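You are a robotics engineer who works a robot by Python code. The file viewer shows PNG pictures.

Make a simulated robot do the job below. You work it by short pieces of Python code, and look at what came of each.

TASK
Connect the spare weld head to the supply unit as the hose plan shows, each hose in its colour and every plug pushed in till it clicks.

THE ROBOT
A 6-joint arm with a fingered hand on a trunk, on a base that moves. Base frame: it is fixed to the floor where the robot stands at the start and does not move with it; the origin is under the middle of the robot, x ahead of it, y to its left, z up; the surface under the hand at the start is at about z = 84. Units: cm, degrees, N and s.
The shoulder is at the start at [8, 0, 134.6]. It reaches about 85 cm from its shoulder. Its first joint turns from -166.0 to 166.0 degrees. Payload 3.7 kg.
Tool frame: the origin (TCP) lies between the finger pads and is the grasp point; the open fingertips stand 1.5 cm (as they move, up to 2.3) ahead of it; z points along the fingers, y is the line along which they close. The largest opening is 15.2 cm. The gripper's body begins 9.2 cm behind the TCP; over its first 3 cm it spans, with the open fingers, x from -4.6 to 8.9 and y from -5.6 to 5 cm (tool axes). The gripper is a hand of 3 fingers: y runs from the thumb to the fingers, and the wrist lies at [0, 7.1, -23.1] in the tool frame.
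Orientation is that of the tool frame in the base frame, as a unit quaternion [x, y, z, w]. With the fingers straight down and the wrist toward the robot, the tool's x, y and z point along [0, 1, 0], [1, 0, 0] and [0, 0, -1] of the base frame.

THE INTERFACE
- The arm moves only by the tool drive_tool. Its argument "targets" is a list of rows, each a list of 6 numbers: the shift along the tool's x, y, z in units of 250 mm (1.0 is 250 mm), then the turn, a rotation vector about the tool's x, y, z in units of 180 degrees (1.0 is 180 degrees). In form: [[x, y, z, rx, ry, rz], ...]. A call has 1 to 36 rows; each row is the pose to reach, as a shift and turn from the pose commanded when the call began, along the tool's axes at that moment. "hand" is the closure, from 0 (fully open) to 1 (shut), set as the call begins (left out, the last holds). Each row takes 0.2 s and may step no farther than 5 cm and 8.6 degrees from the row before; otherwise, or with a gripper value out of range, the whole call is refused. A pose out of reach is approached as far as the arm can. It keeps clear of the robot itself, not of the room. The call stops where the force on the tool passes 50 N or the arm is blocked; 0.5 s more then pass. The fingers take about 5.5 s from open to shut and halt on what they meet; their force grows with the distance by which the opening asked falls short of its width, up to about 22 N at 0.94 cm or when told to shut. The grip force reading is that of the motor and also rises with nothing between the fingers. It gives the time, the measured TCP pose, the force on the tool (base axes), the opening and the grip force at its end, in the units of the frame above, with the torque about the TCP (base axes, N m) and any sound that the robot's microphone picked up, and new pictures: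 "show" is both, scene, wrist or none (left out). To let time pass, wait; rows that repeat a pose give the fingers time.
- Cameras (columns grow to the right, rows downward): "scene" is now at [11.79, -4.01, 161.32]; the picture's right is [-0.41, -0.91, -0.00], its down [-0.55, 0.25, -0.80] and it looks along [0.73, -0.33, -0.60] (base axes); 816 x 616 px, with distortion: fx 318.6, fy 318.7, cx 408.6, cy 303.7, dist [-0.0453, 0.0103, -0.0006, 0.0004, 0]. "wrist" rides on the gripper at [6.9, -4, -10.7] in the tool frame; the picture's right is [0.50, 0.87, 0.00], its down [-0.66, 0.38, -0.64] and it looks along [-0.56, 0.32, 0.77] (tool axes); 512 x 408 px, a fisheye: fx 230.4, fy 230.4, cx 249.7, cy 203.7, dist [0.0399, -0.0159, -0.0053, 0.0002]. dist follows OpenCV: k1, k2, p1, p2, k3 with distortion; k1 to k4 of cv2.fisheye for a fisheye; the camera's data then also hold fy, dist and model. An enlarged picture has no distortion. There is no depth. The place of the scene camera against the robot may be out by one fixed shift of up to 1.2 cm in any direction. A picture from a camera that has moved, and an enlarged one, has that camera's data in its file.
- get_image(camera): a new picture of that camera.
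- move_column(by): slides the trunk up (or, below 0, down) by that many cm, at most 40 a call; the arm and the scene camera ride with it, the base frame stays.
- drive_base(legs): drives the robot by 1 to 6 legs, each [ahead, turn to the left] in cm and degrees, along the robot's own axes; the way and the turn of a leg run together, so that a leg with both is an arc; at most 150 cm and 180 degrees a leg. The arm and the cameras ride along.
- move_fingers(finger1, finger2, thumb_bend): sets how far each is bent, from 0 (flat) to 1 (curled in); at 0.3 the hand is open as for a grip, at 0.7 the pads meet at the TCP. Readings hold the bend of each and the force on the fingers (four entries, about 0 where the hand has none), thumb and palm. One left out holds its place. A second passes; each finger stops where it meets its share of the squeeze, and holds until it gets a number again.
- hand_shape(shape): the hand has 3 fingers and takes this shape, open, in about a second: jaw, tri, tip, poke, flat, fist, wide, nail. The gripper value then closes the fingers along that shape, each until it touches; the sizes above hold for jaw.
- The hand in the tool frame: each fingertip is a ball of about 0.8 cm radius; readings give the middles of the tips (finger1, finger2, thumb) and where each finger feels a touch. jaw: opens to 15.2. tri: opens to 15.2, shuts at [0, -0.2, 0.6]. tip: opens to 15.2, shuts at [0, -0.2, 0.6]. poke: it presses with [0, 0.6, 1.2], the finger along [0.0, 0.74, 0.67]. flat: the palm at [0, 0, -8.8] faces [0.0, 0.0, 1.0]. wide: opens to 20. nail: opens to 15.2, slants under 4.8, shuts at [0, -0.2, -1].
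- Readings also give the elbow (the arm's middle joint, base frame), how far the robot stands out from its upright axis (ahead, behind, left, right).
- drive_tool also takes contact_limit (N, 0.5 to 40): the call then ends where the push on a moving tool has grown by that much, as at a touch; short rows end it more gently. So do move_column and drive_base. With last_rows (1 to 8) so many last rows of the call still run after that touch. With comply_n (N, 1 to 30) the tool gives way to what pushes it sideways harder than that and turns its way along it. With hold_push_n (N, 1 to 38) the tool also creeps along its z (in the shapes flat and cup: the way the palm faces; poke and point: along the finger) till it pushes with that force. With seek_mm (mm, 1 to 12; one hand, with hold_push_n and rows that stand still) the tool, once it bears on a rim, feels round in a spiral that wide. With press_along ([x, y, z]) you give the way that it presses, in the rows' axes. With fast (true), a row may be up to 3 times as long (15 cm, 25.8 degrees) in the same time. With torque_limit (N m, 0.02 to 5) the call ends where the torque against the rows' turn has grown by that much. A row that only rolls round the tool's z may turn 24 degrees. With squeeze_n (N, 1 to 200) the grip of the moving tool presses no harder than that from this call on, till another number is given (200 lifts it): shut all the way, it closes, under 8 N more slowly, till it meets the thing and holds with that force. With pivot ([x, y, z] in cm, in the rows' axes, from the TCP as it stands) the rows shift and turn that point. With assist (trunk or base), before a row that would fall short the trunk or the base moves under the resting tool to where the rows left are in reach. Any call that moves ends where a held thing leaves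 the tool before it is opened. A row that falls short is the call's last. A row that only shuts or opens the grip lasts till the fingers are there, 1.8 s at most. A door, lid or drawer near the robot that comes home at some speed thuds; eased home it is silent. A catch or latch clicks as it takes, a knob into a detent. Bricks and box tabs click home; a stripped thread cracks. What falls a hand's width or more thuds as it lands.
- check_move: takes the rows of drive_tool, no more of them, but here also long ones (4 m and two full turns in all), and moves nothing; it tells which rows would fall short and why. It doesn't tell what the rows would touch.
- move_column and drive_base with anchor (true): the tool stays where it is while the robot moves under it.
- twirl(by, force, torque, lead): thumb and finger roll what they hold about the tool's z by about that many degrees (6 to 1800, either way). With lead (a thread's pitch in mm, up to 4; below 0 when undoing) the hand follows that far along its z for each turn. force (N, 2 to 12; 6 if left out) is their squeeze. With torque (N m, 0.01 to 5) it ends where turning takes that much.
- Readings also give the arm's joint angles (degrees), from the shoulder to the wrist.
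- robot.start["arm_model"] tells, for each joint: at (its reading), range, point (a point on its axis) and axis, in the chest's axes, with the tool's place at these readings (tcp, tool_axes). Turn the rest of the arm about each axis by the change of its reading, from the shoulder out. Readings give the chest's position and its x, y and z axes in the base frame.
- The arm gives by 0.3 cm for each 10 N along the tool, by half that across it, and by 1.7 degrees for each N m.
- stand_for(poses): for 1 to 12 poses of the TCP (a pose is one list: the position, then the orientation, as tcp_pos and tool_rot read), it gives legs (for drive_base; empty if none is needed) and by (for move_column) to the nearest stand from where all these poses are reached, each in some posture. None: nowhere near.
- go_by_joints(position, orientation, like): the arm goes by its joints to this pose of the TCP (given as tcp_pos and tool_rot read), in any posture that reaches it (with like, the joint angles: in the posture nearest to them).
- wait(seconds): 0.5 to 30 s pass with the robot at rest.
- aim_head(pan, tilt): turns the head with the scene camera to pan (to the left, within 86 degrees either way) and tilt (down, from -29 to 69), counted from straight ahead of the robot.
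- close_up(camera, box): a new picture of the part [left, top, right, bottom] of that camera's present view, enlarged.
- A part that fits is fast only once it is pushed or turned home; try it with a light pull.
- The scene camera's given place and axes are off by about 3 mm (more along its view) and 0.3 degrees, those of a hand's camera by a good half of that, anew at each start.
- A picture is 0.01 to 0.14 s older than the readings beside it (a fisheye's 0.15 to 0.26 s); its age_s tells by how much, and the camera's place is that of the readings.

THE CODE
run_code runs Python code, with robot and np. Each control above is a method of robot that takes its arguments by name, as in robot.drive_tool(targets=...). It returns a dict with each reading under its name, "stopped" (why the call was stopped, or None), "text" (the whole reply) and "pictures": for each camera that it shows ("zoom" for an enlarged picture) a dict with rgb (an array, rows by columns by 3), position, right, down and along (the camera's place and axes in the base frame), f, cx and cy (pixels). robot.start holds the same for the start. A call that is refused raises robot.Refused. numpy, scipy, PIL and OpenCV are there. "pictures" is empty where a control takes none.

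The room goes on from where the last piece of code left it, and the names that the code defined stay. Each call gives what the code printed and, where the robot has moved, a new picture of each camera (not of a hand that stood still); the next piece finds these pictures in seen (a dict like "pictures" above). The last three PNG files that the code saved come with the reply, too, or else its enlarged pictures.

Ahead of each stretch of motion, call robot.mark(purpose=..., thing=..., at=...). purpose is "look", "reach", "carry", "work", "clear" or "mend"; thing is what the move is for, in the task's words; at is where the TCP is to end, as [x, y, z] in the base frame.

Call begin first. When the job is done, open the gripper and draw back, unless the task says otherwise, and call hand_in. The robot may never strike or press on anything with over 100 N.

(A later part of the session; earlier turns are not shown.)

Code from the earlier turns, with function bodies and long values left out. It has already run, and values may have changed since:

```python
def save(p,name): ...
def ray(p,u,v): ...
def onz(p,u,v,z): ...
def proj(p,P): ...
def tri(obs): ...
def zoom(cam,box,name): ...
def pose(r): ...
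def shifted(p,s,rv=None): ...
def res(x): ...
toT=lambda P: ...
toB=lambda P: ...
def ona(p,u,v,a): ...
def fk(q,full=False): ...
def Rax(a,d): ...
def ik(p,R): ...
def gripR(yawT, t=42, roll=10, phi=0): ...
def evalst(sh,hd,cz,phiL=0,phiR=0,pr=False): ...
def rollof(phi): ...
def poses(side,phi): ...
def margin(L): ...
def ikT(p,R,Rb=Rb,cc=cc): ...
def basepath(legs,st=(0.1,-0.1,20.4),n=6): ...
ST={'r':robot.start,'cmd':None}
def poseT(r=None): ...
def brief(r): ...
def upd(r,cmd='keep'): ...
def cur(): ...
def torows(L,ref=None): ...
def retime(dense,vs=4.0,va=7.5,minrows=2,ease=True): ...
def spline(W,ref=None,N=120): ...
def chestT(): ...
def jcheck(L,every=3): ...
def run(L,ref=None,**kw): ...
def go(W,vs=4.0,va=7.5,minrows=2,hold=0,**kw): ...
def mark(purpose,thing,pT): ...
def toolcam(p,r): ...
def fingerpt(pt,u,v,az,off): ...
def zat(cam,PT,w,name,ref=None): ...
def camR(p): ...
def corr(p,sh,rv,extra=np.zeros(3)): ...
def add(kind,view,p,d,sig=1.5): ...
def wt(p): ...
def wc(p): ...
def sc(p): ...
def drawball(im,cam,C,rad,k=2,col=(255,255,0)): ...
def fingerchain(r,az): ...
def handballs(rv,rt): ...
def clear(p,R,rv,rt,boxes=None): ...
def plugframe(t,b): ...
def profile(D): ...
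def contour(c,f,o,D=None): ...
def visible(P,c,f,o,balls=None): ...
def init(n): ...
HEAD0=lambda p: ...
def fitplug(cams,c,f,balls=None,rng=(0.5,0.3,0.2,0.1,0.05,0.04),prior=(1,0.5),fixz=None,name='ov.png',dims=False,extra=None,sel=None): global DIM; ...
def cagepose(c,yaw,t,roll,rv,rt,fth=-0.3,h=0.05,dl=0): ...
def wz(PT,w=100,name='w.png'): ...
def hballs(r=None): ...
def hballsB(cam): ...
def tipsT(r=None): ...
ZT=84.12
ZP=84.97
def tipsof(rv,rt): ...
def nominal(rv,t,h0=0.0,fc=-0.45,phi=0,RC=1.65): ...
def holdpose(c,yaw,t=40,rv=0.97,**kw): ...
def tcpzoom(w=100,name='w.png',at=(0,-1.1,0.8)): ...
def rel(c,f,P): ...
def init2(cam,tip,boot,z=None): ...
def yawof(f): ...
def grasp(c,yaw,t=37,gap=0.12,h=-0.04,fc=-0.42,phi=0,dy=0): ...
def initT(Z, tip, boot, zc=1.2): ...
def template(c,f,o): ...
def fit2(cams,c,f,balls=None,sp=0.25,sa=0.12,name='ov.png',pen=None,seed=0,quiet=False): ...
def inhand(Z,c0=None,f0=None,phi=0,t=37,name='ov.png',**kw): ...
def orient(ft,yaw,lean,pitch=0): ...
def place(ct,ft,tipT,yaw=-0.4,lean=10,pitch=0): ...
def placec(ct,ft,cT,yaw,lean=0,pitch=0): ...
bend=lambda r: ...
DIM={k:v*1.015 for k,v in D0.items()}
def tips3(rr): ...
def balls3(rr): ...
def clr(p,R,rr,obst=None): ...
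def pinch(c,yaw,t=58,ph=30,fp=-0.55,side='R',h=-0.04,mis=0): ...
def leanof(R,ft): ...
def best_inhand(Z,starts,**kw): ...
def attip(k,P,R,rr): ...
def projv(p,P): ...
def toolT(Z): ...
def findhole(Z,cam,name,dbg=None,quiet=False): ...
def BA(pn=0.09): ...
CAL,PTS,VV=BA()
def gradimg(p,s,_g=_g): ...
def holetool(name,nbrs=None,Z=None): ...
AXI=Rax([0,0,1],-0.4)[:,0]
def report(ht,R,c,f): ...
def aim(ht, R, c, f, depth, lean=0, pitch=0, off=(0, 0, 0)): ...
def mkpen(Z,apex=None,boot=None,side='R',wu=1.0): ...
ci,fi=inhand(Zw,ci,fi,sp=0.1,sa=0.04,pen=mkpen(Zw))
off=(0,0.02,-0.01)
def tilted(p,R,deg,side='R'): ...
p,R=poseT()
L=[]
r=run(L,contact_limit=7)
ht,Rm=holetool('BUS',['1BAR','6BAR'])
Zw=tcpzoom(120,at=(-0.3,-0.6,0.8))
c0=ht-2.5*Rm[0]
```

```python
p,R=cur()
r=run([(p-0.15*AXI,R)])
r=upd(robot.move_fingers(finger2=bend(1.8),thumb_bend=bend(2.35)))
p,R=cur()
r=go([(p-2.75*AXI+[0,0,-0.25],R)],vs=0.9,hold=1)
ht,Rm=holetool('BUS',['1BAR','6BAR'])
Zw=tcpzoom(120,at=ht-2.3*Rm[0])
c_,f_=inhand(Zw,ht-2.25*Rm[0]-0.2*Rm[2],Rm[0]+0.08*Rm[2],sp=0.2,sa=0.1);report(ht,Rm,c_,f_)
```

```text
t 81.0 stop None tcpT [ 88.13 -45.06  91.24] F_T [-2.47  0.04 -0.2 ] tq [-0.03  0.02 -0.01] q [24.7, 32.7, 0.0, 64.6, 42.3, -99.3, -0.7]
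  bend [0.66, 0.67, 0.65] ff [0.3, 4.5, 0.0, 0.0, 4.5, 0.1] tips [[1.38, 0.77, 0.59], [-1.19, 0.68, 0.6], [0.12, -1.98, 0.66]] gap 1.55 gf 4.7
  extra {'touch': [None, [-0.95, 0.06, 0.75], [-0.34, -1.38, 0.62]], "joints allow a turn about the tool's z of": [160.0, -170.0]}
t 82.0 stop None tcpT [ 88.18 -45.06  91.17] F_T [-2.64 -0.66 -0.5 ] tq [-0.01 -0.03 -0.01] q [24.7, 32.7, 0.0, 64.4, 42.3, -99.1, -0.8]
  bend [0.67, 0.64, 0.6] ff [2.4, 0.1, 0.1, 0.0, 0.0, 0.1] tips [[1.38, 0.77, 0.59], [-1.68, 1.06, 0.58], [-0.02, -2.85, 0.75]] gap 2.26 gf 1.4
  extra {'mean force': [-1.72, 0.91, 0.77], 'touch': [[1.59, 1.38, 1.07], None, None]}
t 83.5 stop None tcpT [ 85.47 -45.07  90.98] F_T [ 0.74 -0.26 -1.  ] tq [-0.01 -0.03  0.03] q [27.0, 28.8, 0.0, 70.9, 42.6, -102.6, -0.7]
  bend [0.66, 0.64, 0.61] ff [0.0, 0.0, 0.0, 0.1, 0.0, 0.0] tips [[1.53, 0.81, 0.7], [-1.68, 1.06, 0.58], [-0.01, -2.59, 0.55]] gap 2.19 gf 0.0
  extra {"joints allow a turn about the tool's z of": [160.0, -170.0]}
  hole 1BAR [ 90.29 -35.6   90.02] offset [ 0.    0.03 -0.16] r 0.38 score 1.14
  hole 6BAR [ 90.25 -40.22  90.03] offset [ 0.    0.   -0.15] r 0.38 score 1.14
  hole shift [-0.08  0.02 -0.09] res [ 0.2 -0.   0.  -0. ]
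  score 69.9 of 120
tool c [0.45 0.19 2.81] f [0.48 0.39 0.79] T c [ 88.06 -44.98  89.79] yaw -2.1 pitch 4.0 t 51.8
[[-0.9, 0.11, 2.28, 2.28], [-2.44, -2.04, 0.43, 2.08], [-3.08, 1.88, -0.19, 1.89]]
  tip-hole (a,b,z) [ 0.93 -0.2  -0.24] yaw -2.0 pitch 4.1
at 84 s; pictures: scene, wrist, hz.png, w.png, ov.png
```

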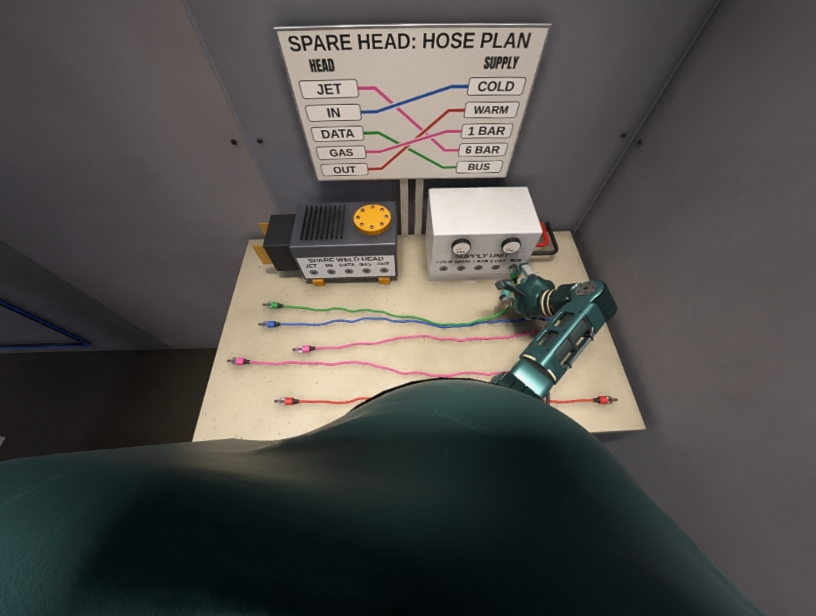

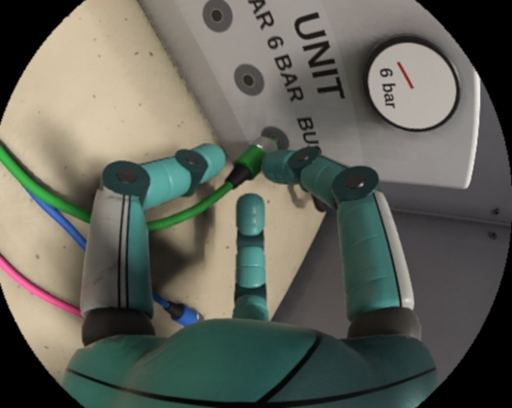

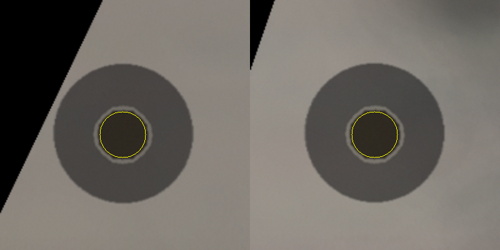

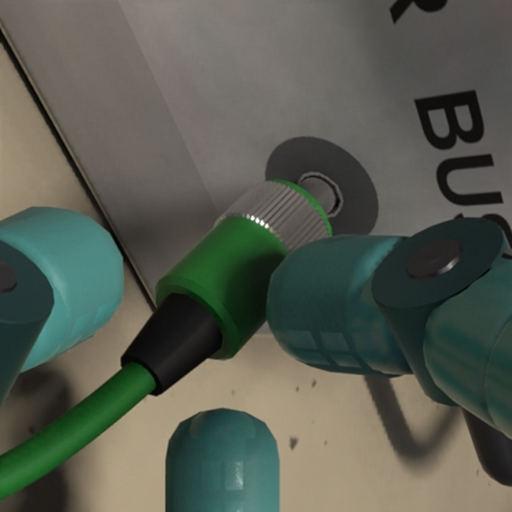

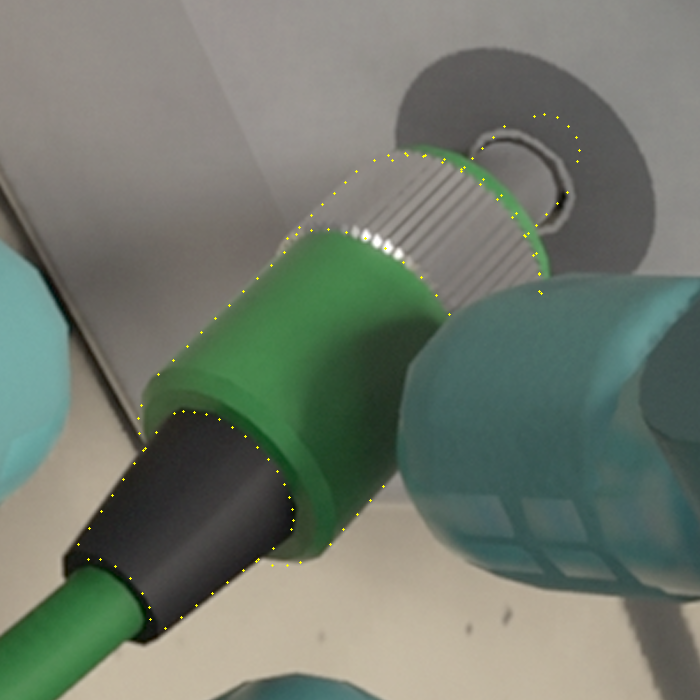

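```python
def pushpose(ht,Rm,back,dz=0,db=0,side='R',t=58,rs=1.25):
    # pose to command: middle of the two side tips 'back' cm before the face
    p0,R0=cur();Rn=gripR(-0.4,t=t,roll=0,phi=30 if side=='R' else 150);tp=tips3([rs]*3);m=(tp[1 if side=='R' else 0]+tp[2])/2
    dp=Rm@ht-back*AXI+np.array([0,db,dz])-Rn@m
    return p0+R0@Rm.T@dp,R0@Rm.T@Rn
P0_=pushpose(ht,Rm,4.8,dz=-0.42,db=0.05)
Lp=[pushpose(ht,Rm,b,dz=z,db=0) for b,z in ((4.65,-.3),(4.5,-.18),(4.35,-.12),(4.2,-.1),(4.05,-.1),(3.9,-.1),(3.75,-.1),(3.6,-.1),(3.45,-.1),(3.3,-.1),(3.15,-.1),(3.0,-.1),(2.9,-.1))]
r=go([P0_],vs=0.5,va=4)
r=upd(robot.move_fingers(finger2=bend(1.2),thumb_bend=bend(1.2)))
Zw=tcpzoom(120,at=(0.3,0.1,2.2),name='w0.png')
r=run(Lp,contact_limit=18);print(r['text'][-250:])
Zw=tcpzoom(120,at=(0.3,0.1,2.2))
```

```text
t 84.4 stop None tcpT [ 85.08 -44.66  90.6 ] F_T [ 0.27 -0.43 -0.2 ] tq [-0.02 -0.05 -0.02] q [28.4, 27.4, 0.0, 70.0, 47.9, -100.8, 1.5]
  bend [0.66, 0.64, 0.61] ff [0.0, 0.1, 0.0, 0.0, 0.0, 0.0] tips [[1.53, 0.81, 0.7], [-1.68, 1.06, 0.58], [-0.01, -2.59, 0.55]] gap 2.19 gf 0.1
  extra {"joints allow a turn about the tool's z of": [160.0, -170.0]}
t 85.6 stop None tcpT [ 85.06 -44.68  90.59] F_T [-0.8   0.13 -1.1 ] tq [-0.03  0.01 -0.01] q [28.4, 27.4, 0.0, 70.0, 47.8, -100.8, 1.4]
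  bend [0.66, 0.67, 0.68] ff [0.1, 1.0, 0.0, 0.1, 0.7, 0.0] tips [[1.53, 0.81, 0.7], [-1.08, 0.7, 0.59], [0.0, -1.32, 0.67]] gap 1.12 gf 1.3
  extra {'mean force': [0.24, 0.11, -0.3], 'touch': [None, [-0.78, 0.14, 0.78], [-0.39, -0.82, 0.74]]}
t 88.7 stop None tcpT [ 85.98 -44.81  90.84] F_T [-14.65   0.95   1.6 ] tq [-0.01  0.14  0.05] q [27.2, 29.5, 0.0, 67.1, 47.4, -99.8, 2.3]
  bend [0.66, 0.68, 0.67] ff [0.0, 8.0, 0.0, 0.0, 9.7, 0.1] tips [[1.53, 0.81, 0.7], [-1.08, 0.7, 0.59], [-0.06, -1.15, 0.6]] gap 1.03 gf 8.5
  extra {'touch': [None, [-0.72, 0.45, 1.02], [-0.02, -0.91, 0.97]], "joints allow a turn about the tool's z of": [160.0, -170.0]}
[-70.6, 13.4]
robot x, y, heading: [23.08, -23.6, -40.7]
stands out: [65.8, 26.8, 30.4, 30.4]
chest position: [22.9, -23.59, 134.6]
chest axes: [[0.7568, -0.6536, 0.0028], [0.6536, 0.7568, 0.0009], [-0.0027, 0.0011, 1.0]]
head pan, tilt: [18.1, 59.0]
at 89 s; pictures: scene, wrist, w0.png, w.png
```

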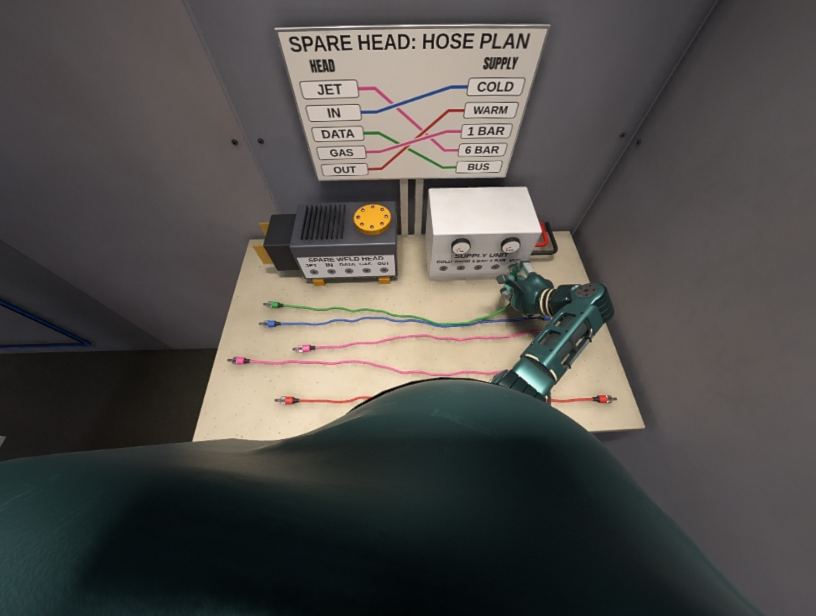

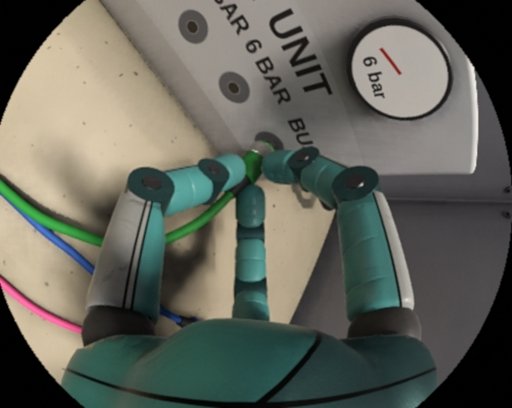

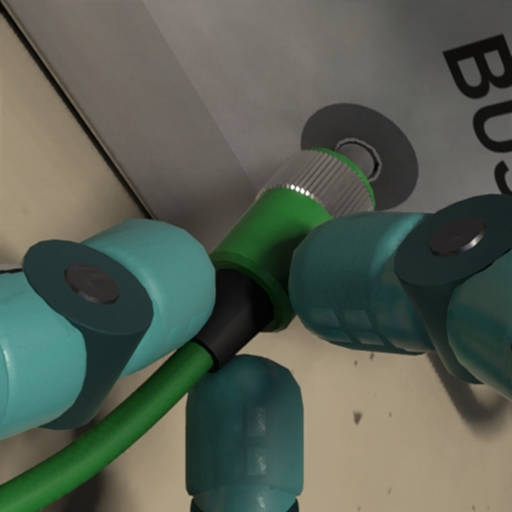

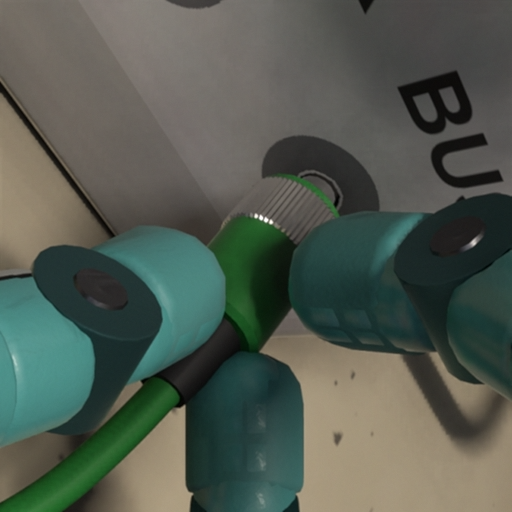

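```python
p,R=cur()
r=run([(p+d*AXI,R) for d in (.12,.24,.36,.48,.6,.7,.7)],contact_limit=14);print(r['text'][-150:])
Zw=tcpzoom(120,at=(0.3,0.1,2.2))
```

```text
t 90.2 stop None tcpT [ 86.63 -44.87  90.97] F_T [-17.88   1.03   3.1 ] tq [ 0.    0.14 -0.02] q [26.6, 30.4, 0.0, 65.8, 47.3, -99.2, 2.3]
  bend [0.66, 0.67, 0.67] ff [0.1, 8.9, 0.0, 0.0, 11.9, 0.0] tips [[1.53, 0.81, 0.7], [-1.19, 0.71, 0.56], [0.03, -1.15, 0.51]] gap 0.96 gf 10.2
  extra {'touch': [None, [-0.84, 0.48, 1.01], [-0.03, -0.95, 1.0]], "joints allow a turn about the tool's z of": [160.0, -170.0], 'heard': 'snap'}
86, -23.49, 134.63]
chest axes: [[0.7569, -0.6535, 0.0036], [0.6535, 0.7569, 0.0012], [-0.0035, 0.0014, 1.0]]
head pan, tilt: [18.1, 59.0]
heard: snap
at 90 s; pictures: scene, wrist, w.png
```

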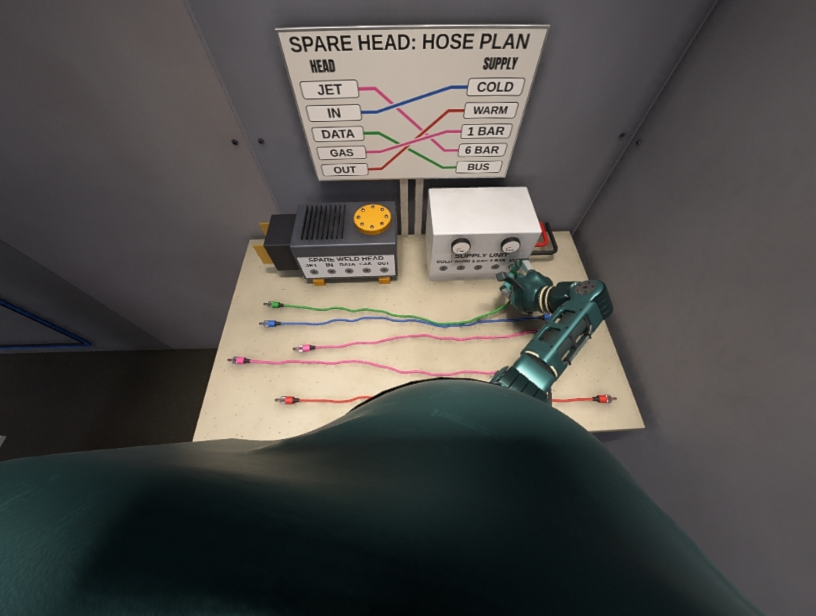

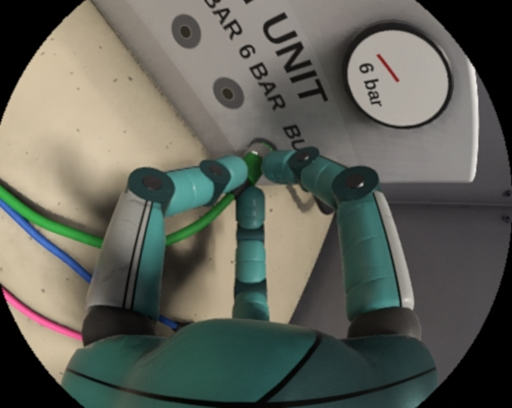

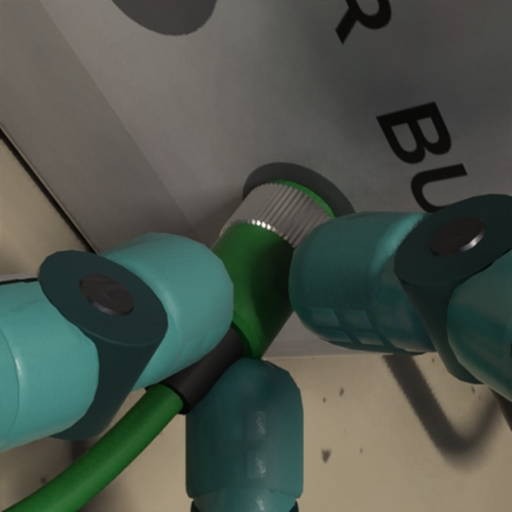

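```python
p,R=cur()
r=run([(p-d*AXI,R) for d in (.5,1.0,1.4,1.6,1.6,1.6)])
Zw=tcpzoom(120,at=(0.3,0.1,2.2))
Zs=zoom('scene',[350,255,560,400],'s.png')
```

```text
t 91.5 stop None tcpT [ 86.22 -44.88  91.08] F_T [2.52 0.4  1.3 ] tq [-0.02  0.02 -0.03] q [27.5, 29.0, 0.0, 68.2, 47.8, -100.0, 1.9]
  bend [0.66, 0.67, 0.68] ff [0.0, 2.6, 0.0, 0.1, 3.2, 0.0] tips [[1.53, 0.81, 0.7], [-1.25, 0.79, 0.73], [0.01, -1.09, 0.61]] gap 0.89 gf 3.1
  extra {'mean force': [1.28, -0.54, 1.67], 'touch': [None, [-1.01, 0.07, 0.8], [-0.34, -0.55, 0.63]], "joints allow a turn about the tool's z of": [160.0, -170.0]}
at 92 s; pictures: scene, wrist, w.png, s.png
```

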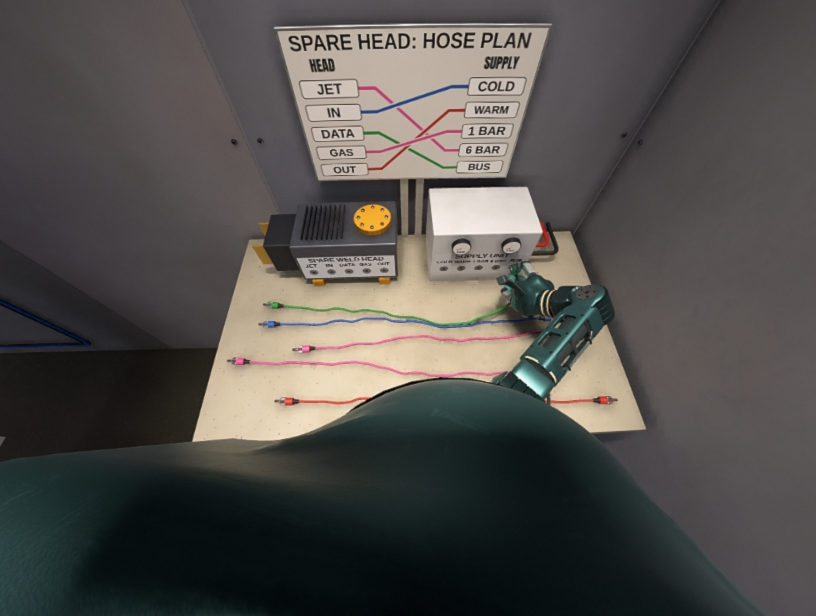

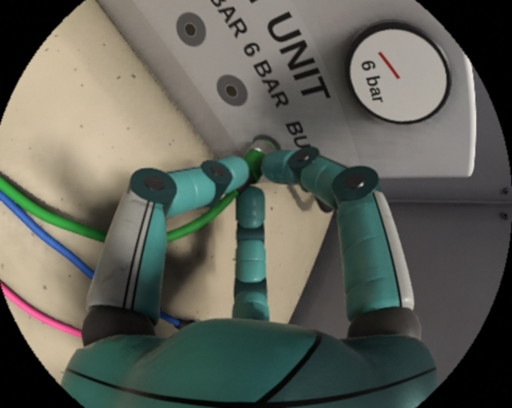

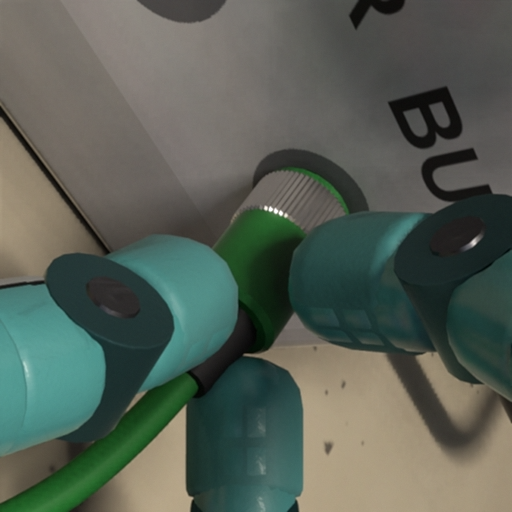

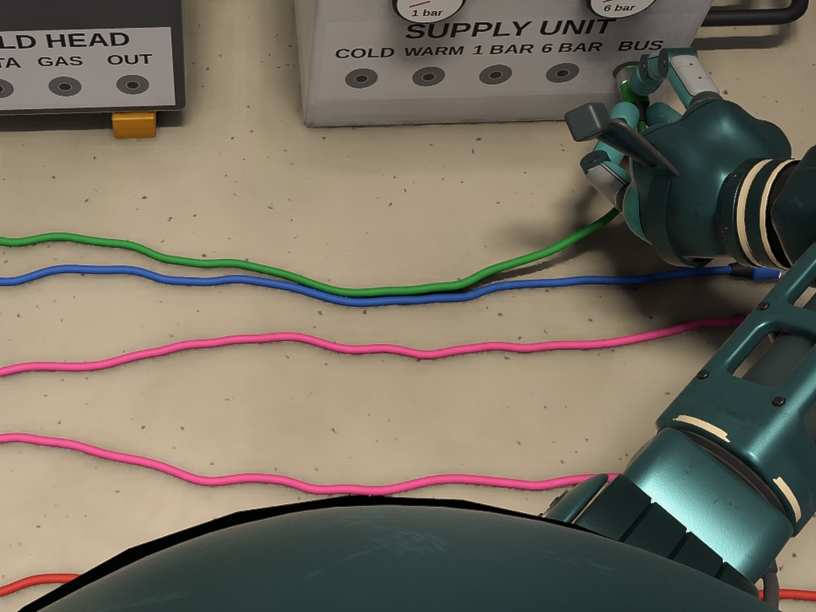

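```python
for n,uv,h in [('blue boot',(733,269),.85),('blue body',(776,274),.85),('p1',(735,322),.3),('p1',(690,327),.3),('p1',(620,342),.3)]: print(n,toT(onz(sc(Zs),*uv,ZT+h)))
def fing(rr,which=(0,1,2)):
    return upd(robot.move_fingers(**{('finger1','finger2','thumb_bend')[k]:bend(rr[k]) for k in which}))
TP=51;PH=24
def pre(side): return [1.35,1.62,2.3] if side=='R' else [1.62,1.35,2.3]
def plan(W,rr,vs=3.0,va=7.5,show=False,lim=0.5):
    L=retime(spline(W,N=240),vs,va);Rb,cc=chestT();Q=[ikT(p,R,Rb,cc) for p,R in L];D=[d for q,d in Q];Q=np.array([q for q,d in Q])
    C=[clr(p,R,rr) for p,R in L];k=int(np.argmin([c[1] for c in C]));el=min((Rb@fk(q,True)[2][2]+cc)[2] for q in Q)
    print('rows',len(L),'box',C[k][:3],'row',k,'table',min(c[3] for c in C),'q4',Q[:,3].max().round(),'q5',Q[:,4].min().round(),Q[:,4].max().round(),'q6',Q[:,5].min().round(),Q[:,5].max().round(),'q7',Q[:,6].min().round(),Q[:,6].max().round(),'D',round(max(D),1),'elbow',round(el),'dq',np.abs(np.diff(Q,axis=0)).max().round())
    if show:
        for (p,R),q,c in zip(L,Q,C): print(p,q.round(),c)
    ST['ok']=C[k][1]>lim and Q[:,5].min()>-113 and max(D)<60 and np.abs(Q[:,6]).max()<169 and Q[:,3].max()<145 and np.abs(np.diff(Q,axis=0)).max()<25 and len(L)<=35
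    return L
cb=np.array([77.2,-52.9,ZP]);yb=-91
pG,RG,_=pinch(cb,yb,TP,PH,fp=-0.5,h=-0.14);print(clr(pG,RG,pre('R')))
p,R=cur()
W=[(p+[-1.2,0,2.6],R),(np.array([79.5,-49.5,94]),pinch(cb,-50,TP,PH)[1]),(pG+[0,-0.5,5],pinch(cb,yb+5,TP,PH)[1]),(pG+[0,0,1.6],RG)]
L=plan(W,pre('R'),vs=2.0);assert ST['ok']
mark('clear','green hose plug in BUS',W[0][0]);fing(pre('R'))
mark('reach','blue hose, supply-side plug',pG)
r=run(L+[L[-1]])
def hoverlook(c,yaw,w=130,sp=0.5,sa=0.1):
    p,R=poseT();ct=R.T@(c-p);Z=tcpzoom(w,at=ct);p,R=toolT(Z)
    pen=lambda C,F:((C@R[2]+p[2]-ZP)/0.15)**2*.5+((F@R[2])/0.02)**2*.5
    ct,ft=inhand(Z,R.T@(c-p),R.T@Rax([0,0,1],yaw)[:,0],sp=sp,sa=sa,pen=pen)
    p0,R0=cur();cn=p0+R0@ct;print('  plug (command frame)',cn,'yaw',round(yawof(R0@ft),1));cn[2]=ZP;ST['Z']=Z
    return cn,yawof(R0@ft)
cb,yb=hoverlook(cb,yb)
```

```text
blue boot [ 77.43 -50.6   84.97]
blue body [ 76.94 -53.37  84.97]
p1 [ 73.8  -50.    84.42]
p1 [ 73.56 -46.96  84.42]
p1 [ 72.67 -42.15  84.42]
['gauge2', 4.78, 47, -0.16]
rows 18 box ['supply', 2.49, 14] row 0 table 1.44 q4 104.0 q5 -6.0 49.0 q6 -106.0 -56.0 q7 3.0 111.0 D 53.3 elbow 102 dq 9.0
t 92.8 stop None tcpT [ 86.03 -44.91  91.01] F_T [0. 0. 0.] tq [-0.03  0.02 -0.02] q [27.5, 28.9, 0.0, 68.3, 47.8, -100.1, 1.9]
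  bend [0.67, 0.65, 0.62] ff [0.1, 0.1, 0.0, 0.1, 0.1, 0.0] tips [[1.2, 0.71, 0.53], [-1.47, 0.94, 0.76], [0.04, -2.31, 0.58]] gap 1.78 gf 0.1
  extra {'mean force': [0.66, -0.16, 0.28]}
t 96.6 stop None tcpT [ 76.91 -52.47  87.48] F_T [0.48 0.71 0.7 ] tq [ 0.06  0.04 -0.01] q [10.1, 14.7, 0.0, 86.7, -5.6, -55.2, 110.7]
  bend [0.67, 0.65, 0.62] ff [0.0, 0.0, 0.1, 0.0, 0.0, 0.0] tips [[1.2, 0.71, 0.53], [-1.47, 0.94, 0.76], [0.01, -2.39, 0.57]] gap 1.82 gf 0.0
  extra {"joints allow a turn about the tool's z of": [40.0, -310.0]}
  score 67.1 of 114
tool c [-1.36 -1.26  2.2 ] f [0.57 0.23 0.79] T c [ 77.5  -53.07  84.73] yaw -89.4 pitch -1.8 t 52.5
[[0.57, -0.78, 3.51, 3.59], [-0.71, -2.04, 1.5, 2.53], [-0.77, 1.61, 1.62, 2.29]]
  plug (command frame) [ 77.39 -53.1   84.78] yaw -89.6
at 97 s; pictures: scene, wrist, w.png, ov.png
```

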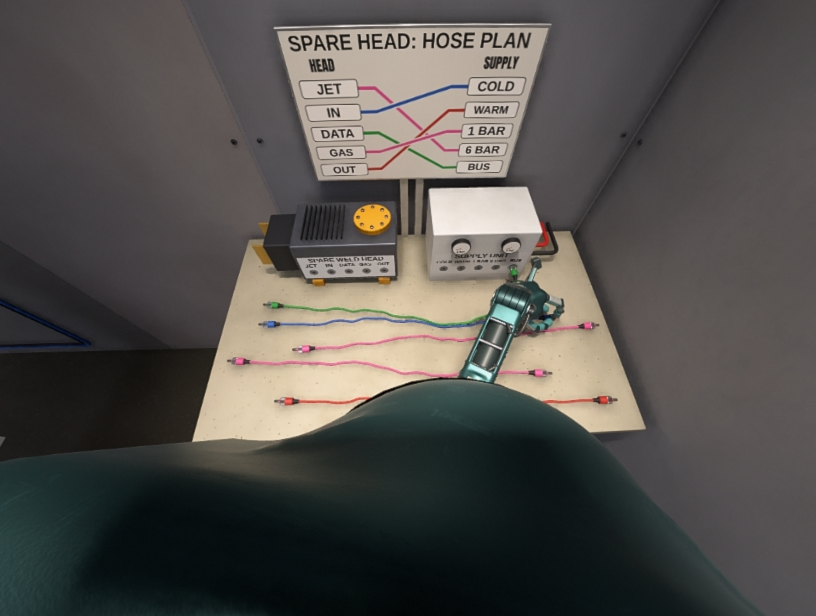

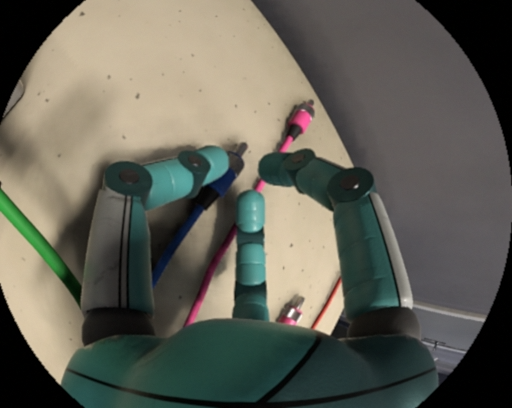

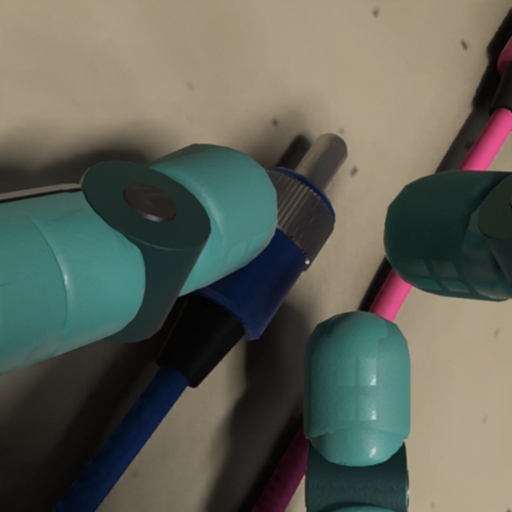

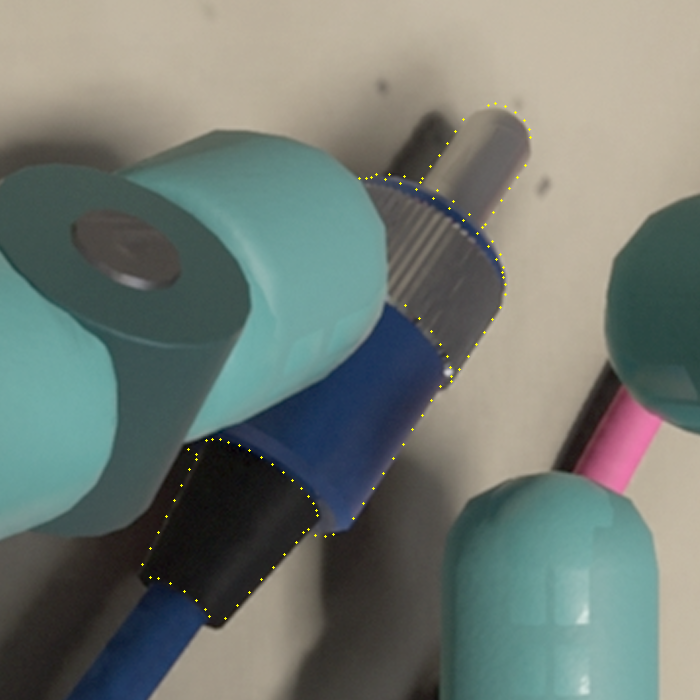

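```python
def descend(c,yaw,t,ph,side='R',h=-0.14,fp=-0.6):
    pG,RG,_=pinch(c,yaw,t,ph,fp=fp,h=h,side=side)
    L=retime(spline([(pG+[0,0,0.75],RG)]),0.6,4)+[(pG+[0,0,z],RG) for z in (0.35,0.1,0,0)]
    return run(L)
def squeeze(ph,top=None,side='R'):
    r2=2.95*np.sin(np.radians(ph))/.866;rt=2.95*np.cos(np.radians(ph))-.5*r2
    k=1 if side=='R' else 0;rr=[0,0,rt-0.1];rr[k]=r2-0.25;rr[1-k]=top
    return fing(rr,which=(0,1,2) if top else (k,2))
cb=np.array([77.5,-53.0,ZP])
r=descend(cb,yb,44,25);print(tipsT())
r=squeeze(25,top=1.65)
p,R=poseT();Zw=tcpzoom(120,at=(0,-0.6,1.4))
ci,fi=inhand(Zw,R.T@(cb-p),R.T@Rax([0,0,1],yb)[:,0],pen=mkpen(Zw),sp=0.2,sa=0.06)
```

```text
t 98.5 stop None tcpT [ 77.34 -52.54  86.14] F_T [-1.22  1.57  5.6 ] tq [-0.   -0.05  0.02] q [13.0, 17.1, 0.0, 84.1, 3.0, -58.8, 106.4]
  bend [0.67, 0.65, 0.63] ff [0.1, 0.0, 0.0, 0.1, 5.2, 0.0] tips [[1.2, 0.71, 0.53], [-1.59, 0.85, 0.61], [-0.02, -2.23, 0.62]] gap 1.68 gf 2.5
  extra {'touch': [None, None, [-0.51, -2.39, 1.64]], "joints allow a turn about the tool's z of": [40.0, -300.0]}
[[ 77.21 -53.9   86.73]
 [ 75.91 -52.19  84.94]
 [ 79.36 -52.27  85.04]]
t 99.8 stop None tcpT [ 77.17 -52.68  86.01] F_T [ 0.14 -0.37  2.7 ] tq [-0.   -0.04 -0.03] q [13.1, 17.2, 0.0, 83.9, 3.0, -58.8, 106.4]
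  bend [0.65, 0.67, 0.62] ff [0.1, 1.8, 0.0, 0.0, 5.0, 0.1] tips [[1.51, 0.9, 0.62], [-1.22, 0.71, 0.67], [0.01, -2.04, 0.44]] gap 1.84 gf 3.0
  extra {'mean force': [0.23, 0.7, 4.43], 'touch': [None, [-1.01, 0.02, 0.77], [-0.32, -2.04, 1.21]]}
  score 70.3 of 121
tool c [ 0.11 -0.6   1.19] f [0.66 0.21 0.72] T c [ 77.77 -53.4   85.05] yaw -84.4 pitch -2.4 t 46.3
[[0.82, -0.86, 1.77, 1.96], [-0.99, -1.66, -0.13, 1.67], [-0.91, 1.35, 0.02, 1.35]]
at 100 s; pictures: scene, wrist, w.png, ov.png
```

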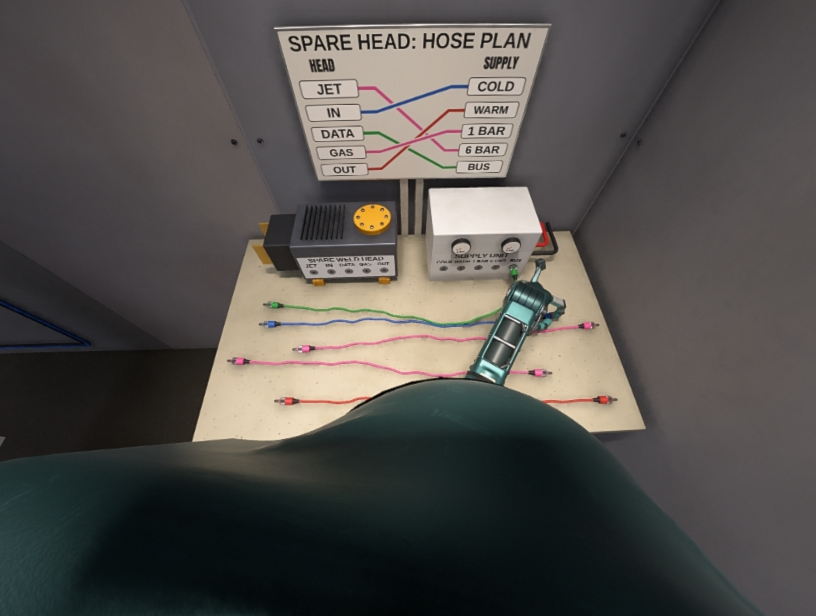

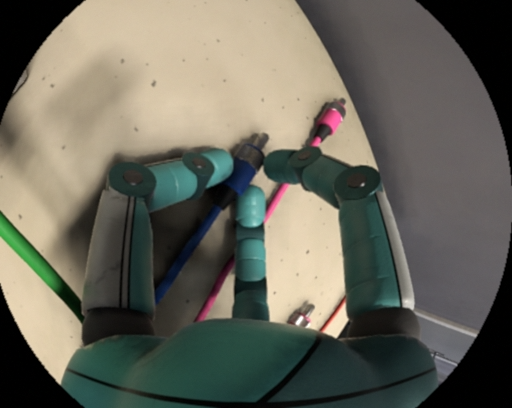

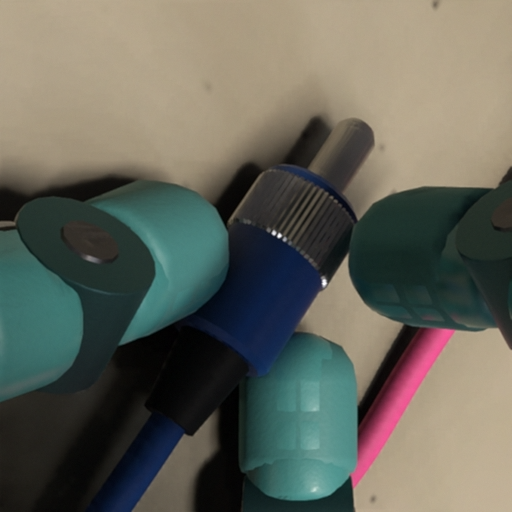

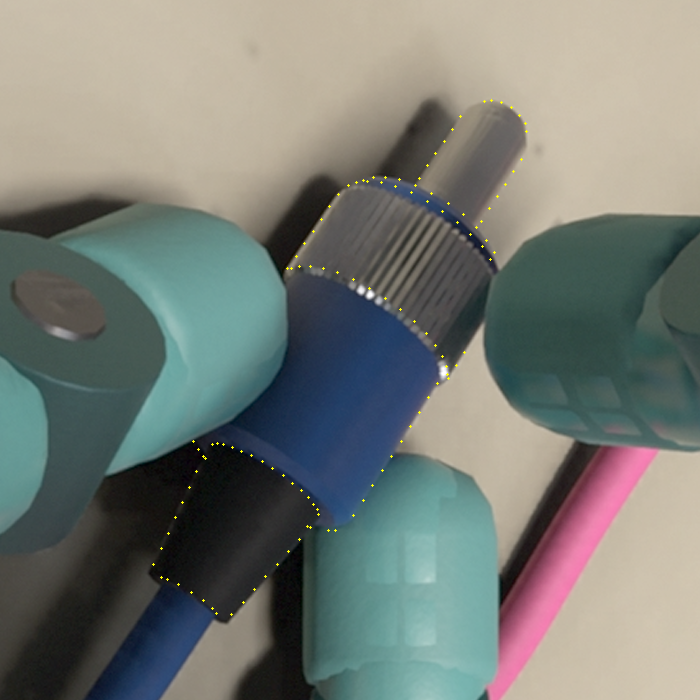

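```python
def predf(f,daz=8,dt=-5):
    az=np.arctan2(f[1],f[0])+np.radians(daz);t=np.arcsin(f[2])+np.radians(dt);return np.array([np.cos(t)*np.cos(az),np.cos(t)*np.sin(az),np.sin(t)])
fe=predf(fi,8,-3);rr_=[1.75,1.35,1.95]
p,R=cur()
W=[(p+[0,0.1,1.6],R),placec(ci,fi,[77,-50.5,89.5],-68,0),placec(ci,fi,[77.5,-39,92],-42,3),placec(ci,fe,[81,-28.5,91.3],-18,5),place(ci,fe,PTS['COLD']+[-1.0,0,0],lean=5)]
L=plan(W,rr_,vs=2.2,va=6);assert ST['ok']
mark('carry','blue hose plug to COLD',W[-1][0])
r=run([(p+[0,0,0.3],R),L[0],L[1]])
assert r['stopped'] is None and min(r['finger forces'][1],r['finger forces'][4])>2.2
r=run(L[2:]+[L[-1]])
def look(name,nbrs,c0,f0,side='R',w=120,**kw):
    global ht,Rm,Zw,ci,fi
    Zw=tcpzoom(w,at=c0+0.7*f0);ht,Rm=holetool(name,nbrs);save(Zw,'w.png')
    ci,fi=inhand(Zw,c0,f0,sp=0.15,sa=0.09,pen=mkpen(Zw,side=side));return report(ht,Rm,ci,fi)
look('COLD',['COLD','WARM','1BAR'],ci,fe)
```

```text
rows 20 box ['gauge1', 1.66, 6] row 19 table 0.78 q4 120.0 q5 3.0 38.0 q6 -104.0 -61.0 q7 40.0 106.0 D 49.3 elbow 101 dq 7.0
t 101.0 stop None tcpT [ 77.13 -52.31  88.42] F_T [-0.36 -0.46 -1.2 ] tq [-0.01 -0.    0.03] q [13.5, 16.4, 0.0, 90.2, 4.6, -64.3, 104.7]
  bend [0.65, 0.68, 0.65] ff [0.0, 3.2, 0.0, 0.0, 3.2, 0.0] tips [[1.51, 0.9, 0.62], [-1.08, 0.59, 0.58], [-0.02, -2.11, 0.86]] gap 1.9 gf 3.0
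  extra {'touch': [None, [-0.93, 0.06, 0.69], [-0.12, -1.52, 0.72]], "joints allow a turn about the tool's z of": [40.0, -300.0]}
t 105.0 stop None tcpT [ 85.73 -26.77  91.32] F_T [-1.03  0.47 -0.2 ] tq [-0.03 -0.04 -0.01] q [2.8, 15.4, 0.0, 99.9, 38.7, -104.6, 40.4]
  bend [0.65, 0.68, 0.65] ff [0.1, 3.2, 0.0, 0.0, 3.3, 0.1] tips [[1.51, 0.9, 0.62], [-1.08, 0.59, 0.58], [-0.02, -2.11, 0.86]] gap 1.9 gf 3.1
  extra {'touch': [None, [-0.95, 0.01, 0.68], [-0.18, -1.5, 0.64]], "joints allow a turn about the tool's z of": [120.0, -40.0]}
  hole COLD [ 90.36 -26.48  90.26] offset [ 0.   -0.05  0.07] r 0.38 score 1.16
  hole WARM [ 90.32 -31.78  89.64] offset [ 0.   -0.75 -0.54] r 0.33 score 0.3
  hole 1BAR [ 90.29 -35.65  90.33] offset [ 0.   -0.02  0.14] r 0.38 score 1.08
  hole shift [-0.01 -0.03  0.11] res [ 0.9 -0.3 -1.4  0.3]
  score 62.4 of 109
tool c [ 0.04 -0.48  1.41] f [0.66 0.32 0.68] T c [ 86.57 -26.4   90.15] yaw 0.1 pitch 0.7 t 42.6
[[0.88, -0.47, 1.92, 1.98], [-0.97, -1.43, 0.35, 1.47], [-0.93, 1.43, -0.22, 1.45]]
  tip-hole (a,b,z) [-0.68 -0.01 -0.07] yaw -0.2 pitch 0.6
at 105 s; pictures: scene, wrist, hz.png, w.png, ov.png
```

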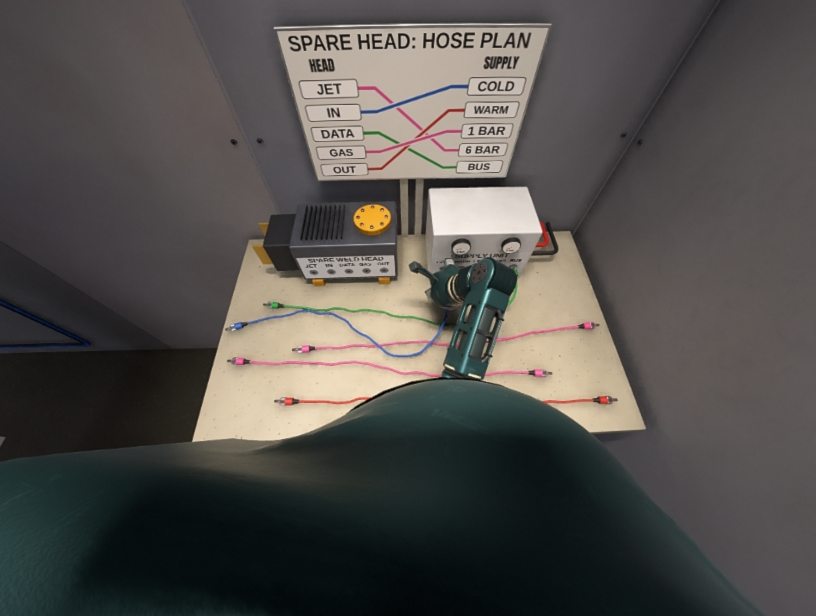

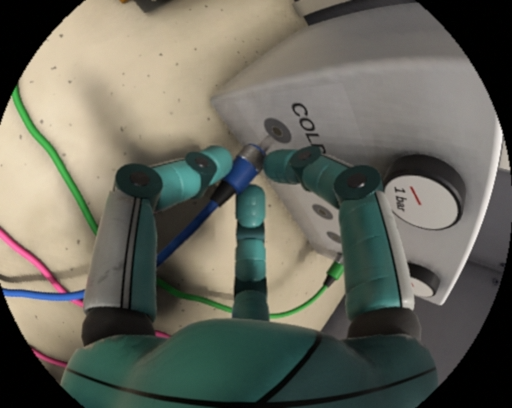

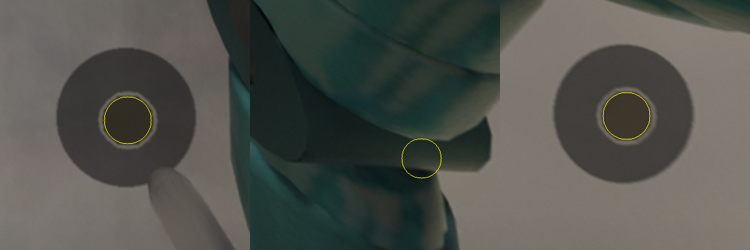

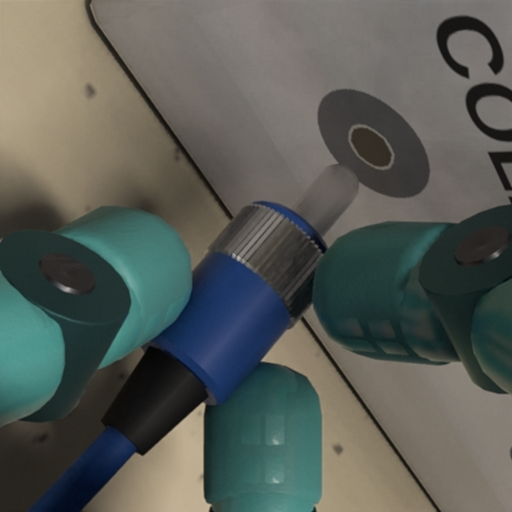

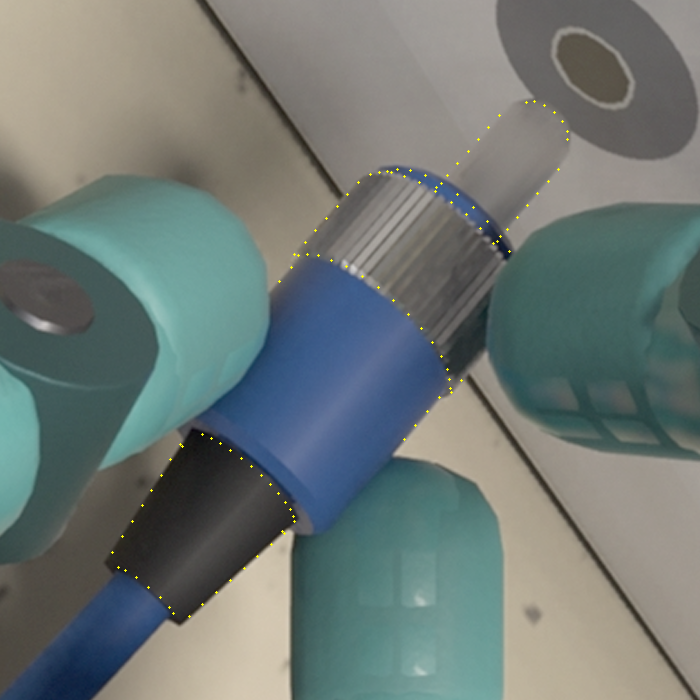

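```python
def feed(thing,depth=0.72,off=(0,0,0)):
    global HT
    d0=(Rm@(ci+DIM['tip']*fi-ht))[0];ln=leanof(Rm,fi)
    L=retime(spline([aim(ht,Rm,ci,fi,max(d0,-0.4),lean=ln,off=off)]),0.4,3)+[aim(ht,Rm,ci,fi,d,lean=ln,off=off) for d in (-0.25,-0.1,0.06,0.24,0.42,0.58,depth,depth)]
    mark('work',thing,L[-1][0]);p0,R0=cur();HT=(p0+R0@ht,R0@Rm.T)
    r=run(L,contact_limit=3.2);return r
def holenow():
    p0,R0=cur();return R0.T@(HT[0]-p0),HT[1].T@R0
def behind(side='R',t=56):
    T=np.linalg.norm(np.array(ST['r']['fingertips'])[:,:2],axis=1);k=1 if side=='R' else 0
    rr=[0,0,T[2]+0.35];rr[k]=T[k]+0.45;rr[1-k]=1.75
    fing(rr)
    h,R=holenow();p0,R0=cur()
    return go([(p0-1.3*AXI+[0,0,-0.05],R0),pushpose(h,R,4.8,dz=-0.36,side=side,t=t)],vs=0.8,va=5,hold=1)
def seat(name,nbrs):
    global ht,Rm,Zw
    ht,Rm=holetool(name,nbrs);Zw=tcpzoom(120,at=ht-2.3*Rm[0])
    pen=lambda C,F:(np.linalg.norm(np.cross(ht-C,F),axis=1)/0.05)**2*.5
    c_,f_=inhand(Zw,ht-2.3*Rm[0]-0.15*Rm[2],Rm[0]+0.06*Rm[2],sp=0.25,sa=0.08,pen=pen);return report(ht,Rm,c_,f_)
r=feed('blue hose plug into COLD')
Zw=tcpzoom(120,at=(0.3,-0.3,1.8),name='w0.png')
if r['stopped'] is None and abs(toT(r['wrist_force'])[0])<2.5:
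    behind();seat('COLD',['COLD','1BAR'])
```

```text
t 107.3 stop None tcpT [ 87.03 -26.68  91.4 ] F_T [-2.15  0.05  0.2 ] tq [-0.02  0.02 -0.04] q [1.7, 17.5, 0.0, 97.1, 37.7, -103.9, 40.9]
  bend [0.65, 0.68, 0.65] ff [0.1, 3.3, 0.0, 0.0, 3.2, 0.0] tips [[1.51, 0.9, 0.62], [-1.08, 0.59, 0.58], [-0.02, -2.11, 0.86]] gap 1.9 gf 3.1
  extra {'touch': [None, [-0.85, 0.04, 0.74], [-0.18, -1.55, 0.74]], "joints allow a turn about the tool's z of": [120.0, -220.0]}
t 108.3 stop None tcpT [ 87.17 -26.78  91.36] F_T [ 0.22 -0.02  1.1 ] tq [-0.    0.01  0.01] q [1.7, 17.6, 0.0, 97.0, 37.7, -103.8, 40.8]
  bend [0.65, 0.65, 0.61] ff [0.1, 0.0, 0.1, 0.0, 0.0, 0.0] tips [[1.51, 0.9, 0.62], [-1.5, 0.91, 0.54], [0.01, -2.6, 0.71]] gap 2.35 gf 0.0
  extra {'mean force': [-0.58, 0.22, -0.1]}
t 110.1 stop None tcpT [ 85.32 -26.37  90.7 ] F_T [-0.87 -0.54  0.  ] tq [-0.02  0.03 -0.01] q [6.6, 8.1, 0.0, 100.9, 44.4, -94.2, 25.6]
  bend [0.65, 0.65, 0.62] ff [0.1, 0.1, 0.0, 0.1, 0.0, 0.1] tips [[1.51, 0.9, 0.62], [-1.5, 0.91, 0.54], [-0.05, -2.52, 0.71]] gap 2.23 gf 0.1
  extra {"joints allow a turn about the tool's z of": [200.0, -280.0]}
  hole COLD [ 90.36 -26.62  89.97] offset [ 0.   -0.19 -0.22] r 0.39 score 0.79
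  hole 1BAR [ 90.29 -35.9   90.01] offset [ 0.   -0.27 -0.17] r 0.38 score 1.15
  hole shift [-0.14 -0.1  -0.08] res [ 0.8 -0.6 -0.9  0.4]
  score 69.3 of 120
tool c [0.36 0.25 2.65] f [0.64 0.35 0.68] T c [ 87.77 -26.44  89.58] yaw 0.5 pitch 12.9 t 43.1
[[-0.42, 0.04, 2.39, 2.39], [-2.41, -1.45, 0.69, 1.6], [-2.56, 2.24, 0.21, 2.25]]
  tip-hole (a,b,z) [0.41 0.   0.06] yaw 0.6 pitch 12.9
at 110 s; pictures: scene, wrist, hz.png, w.png, ov.png
```

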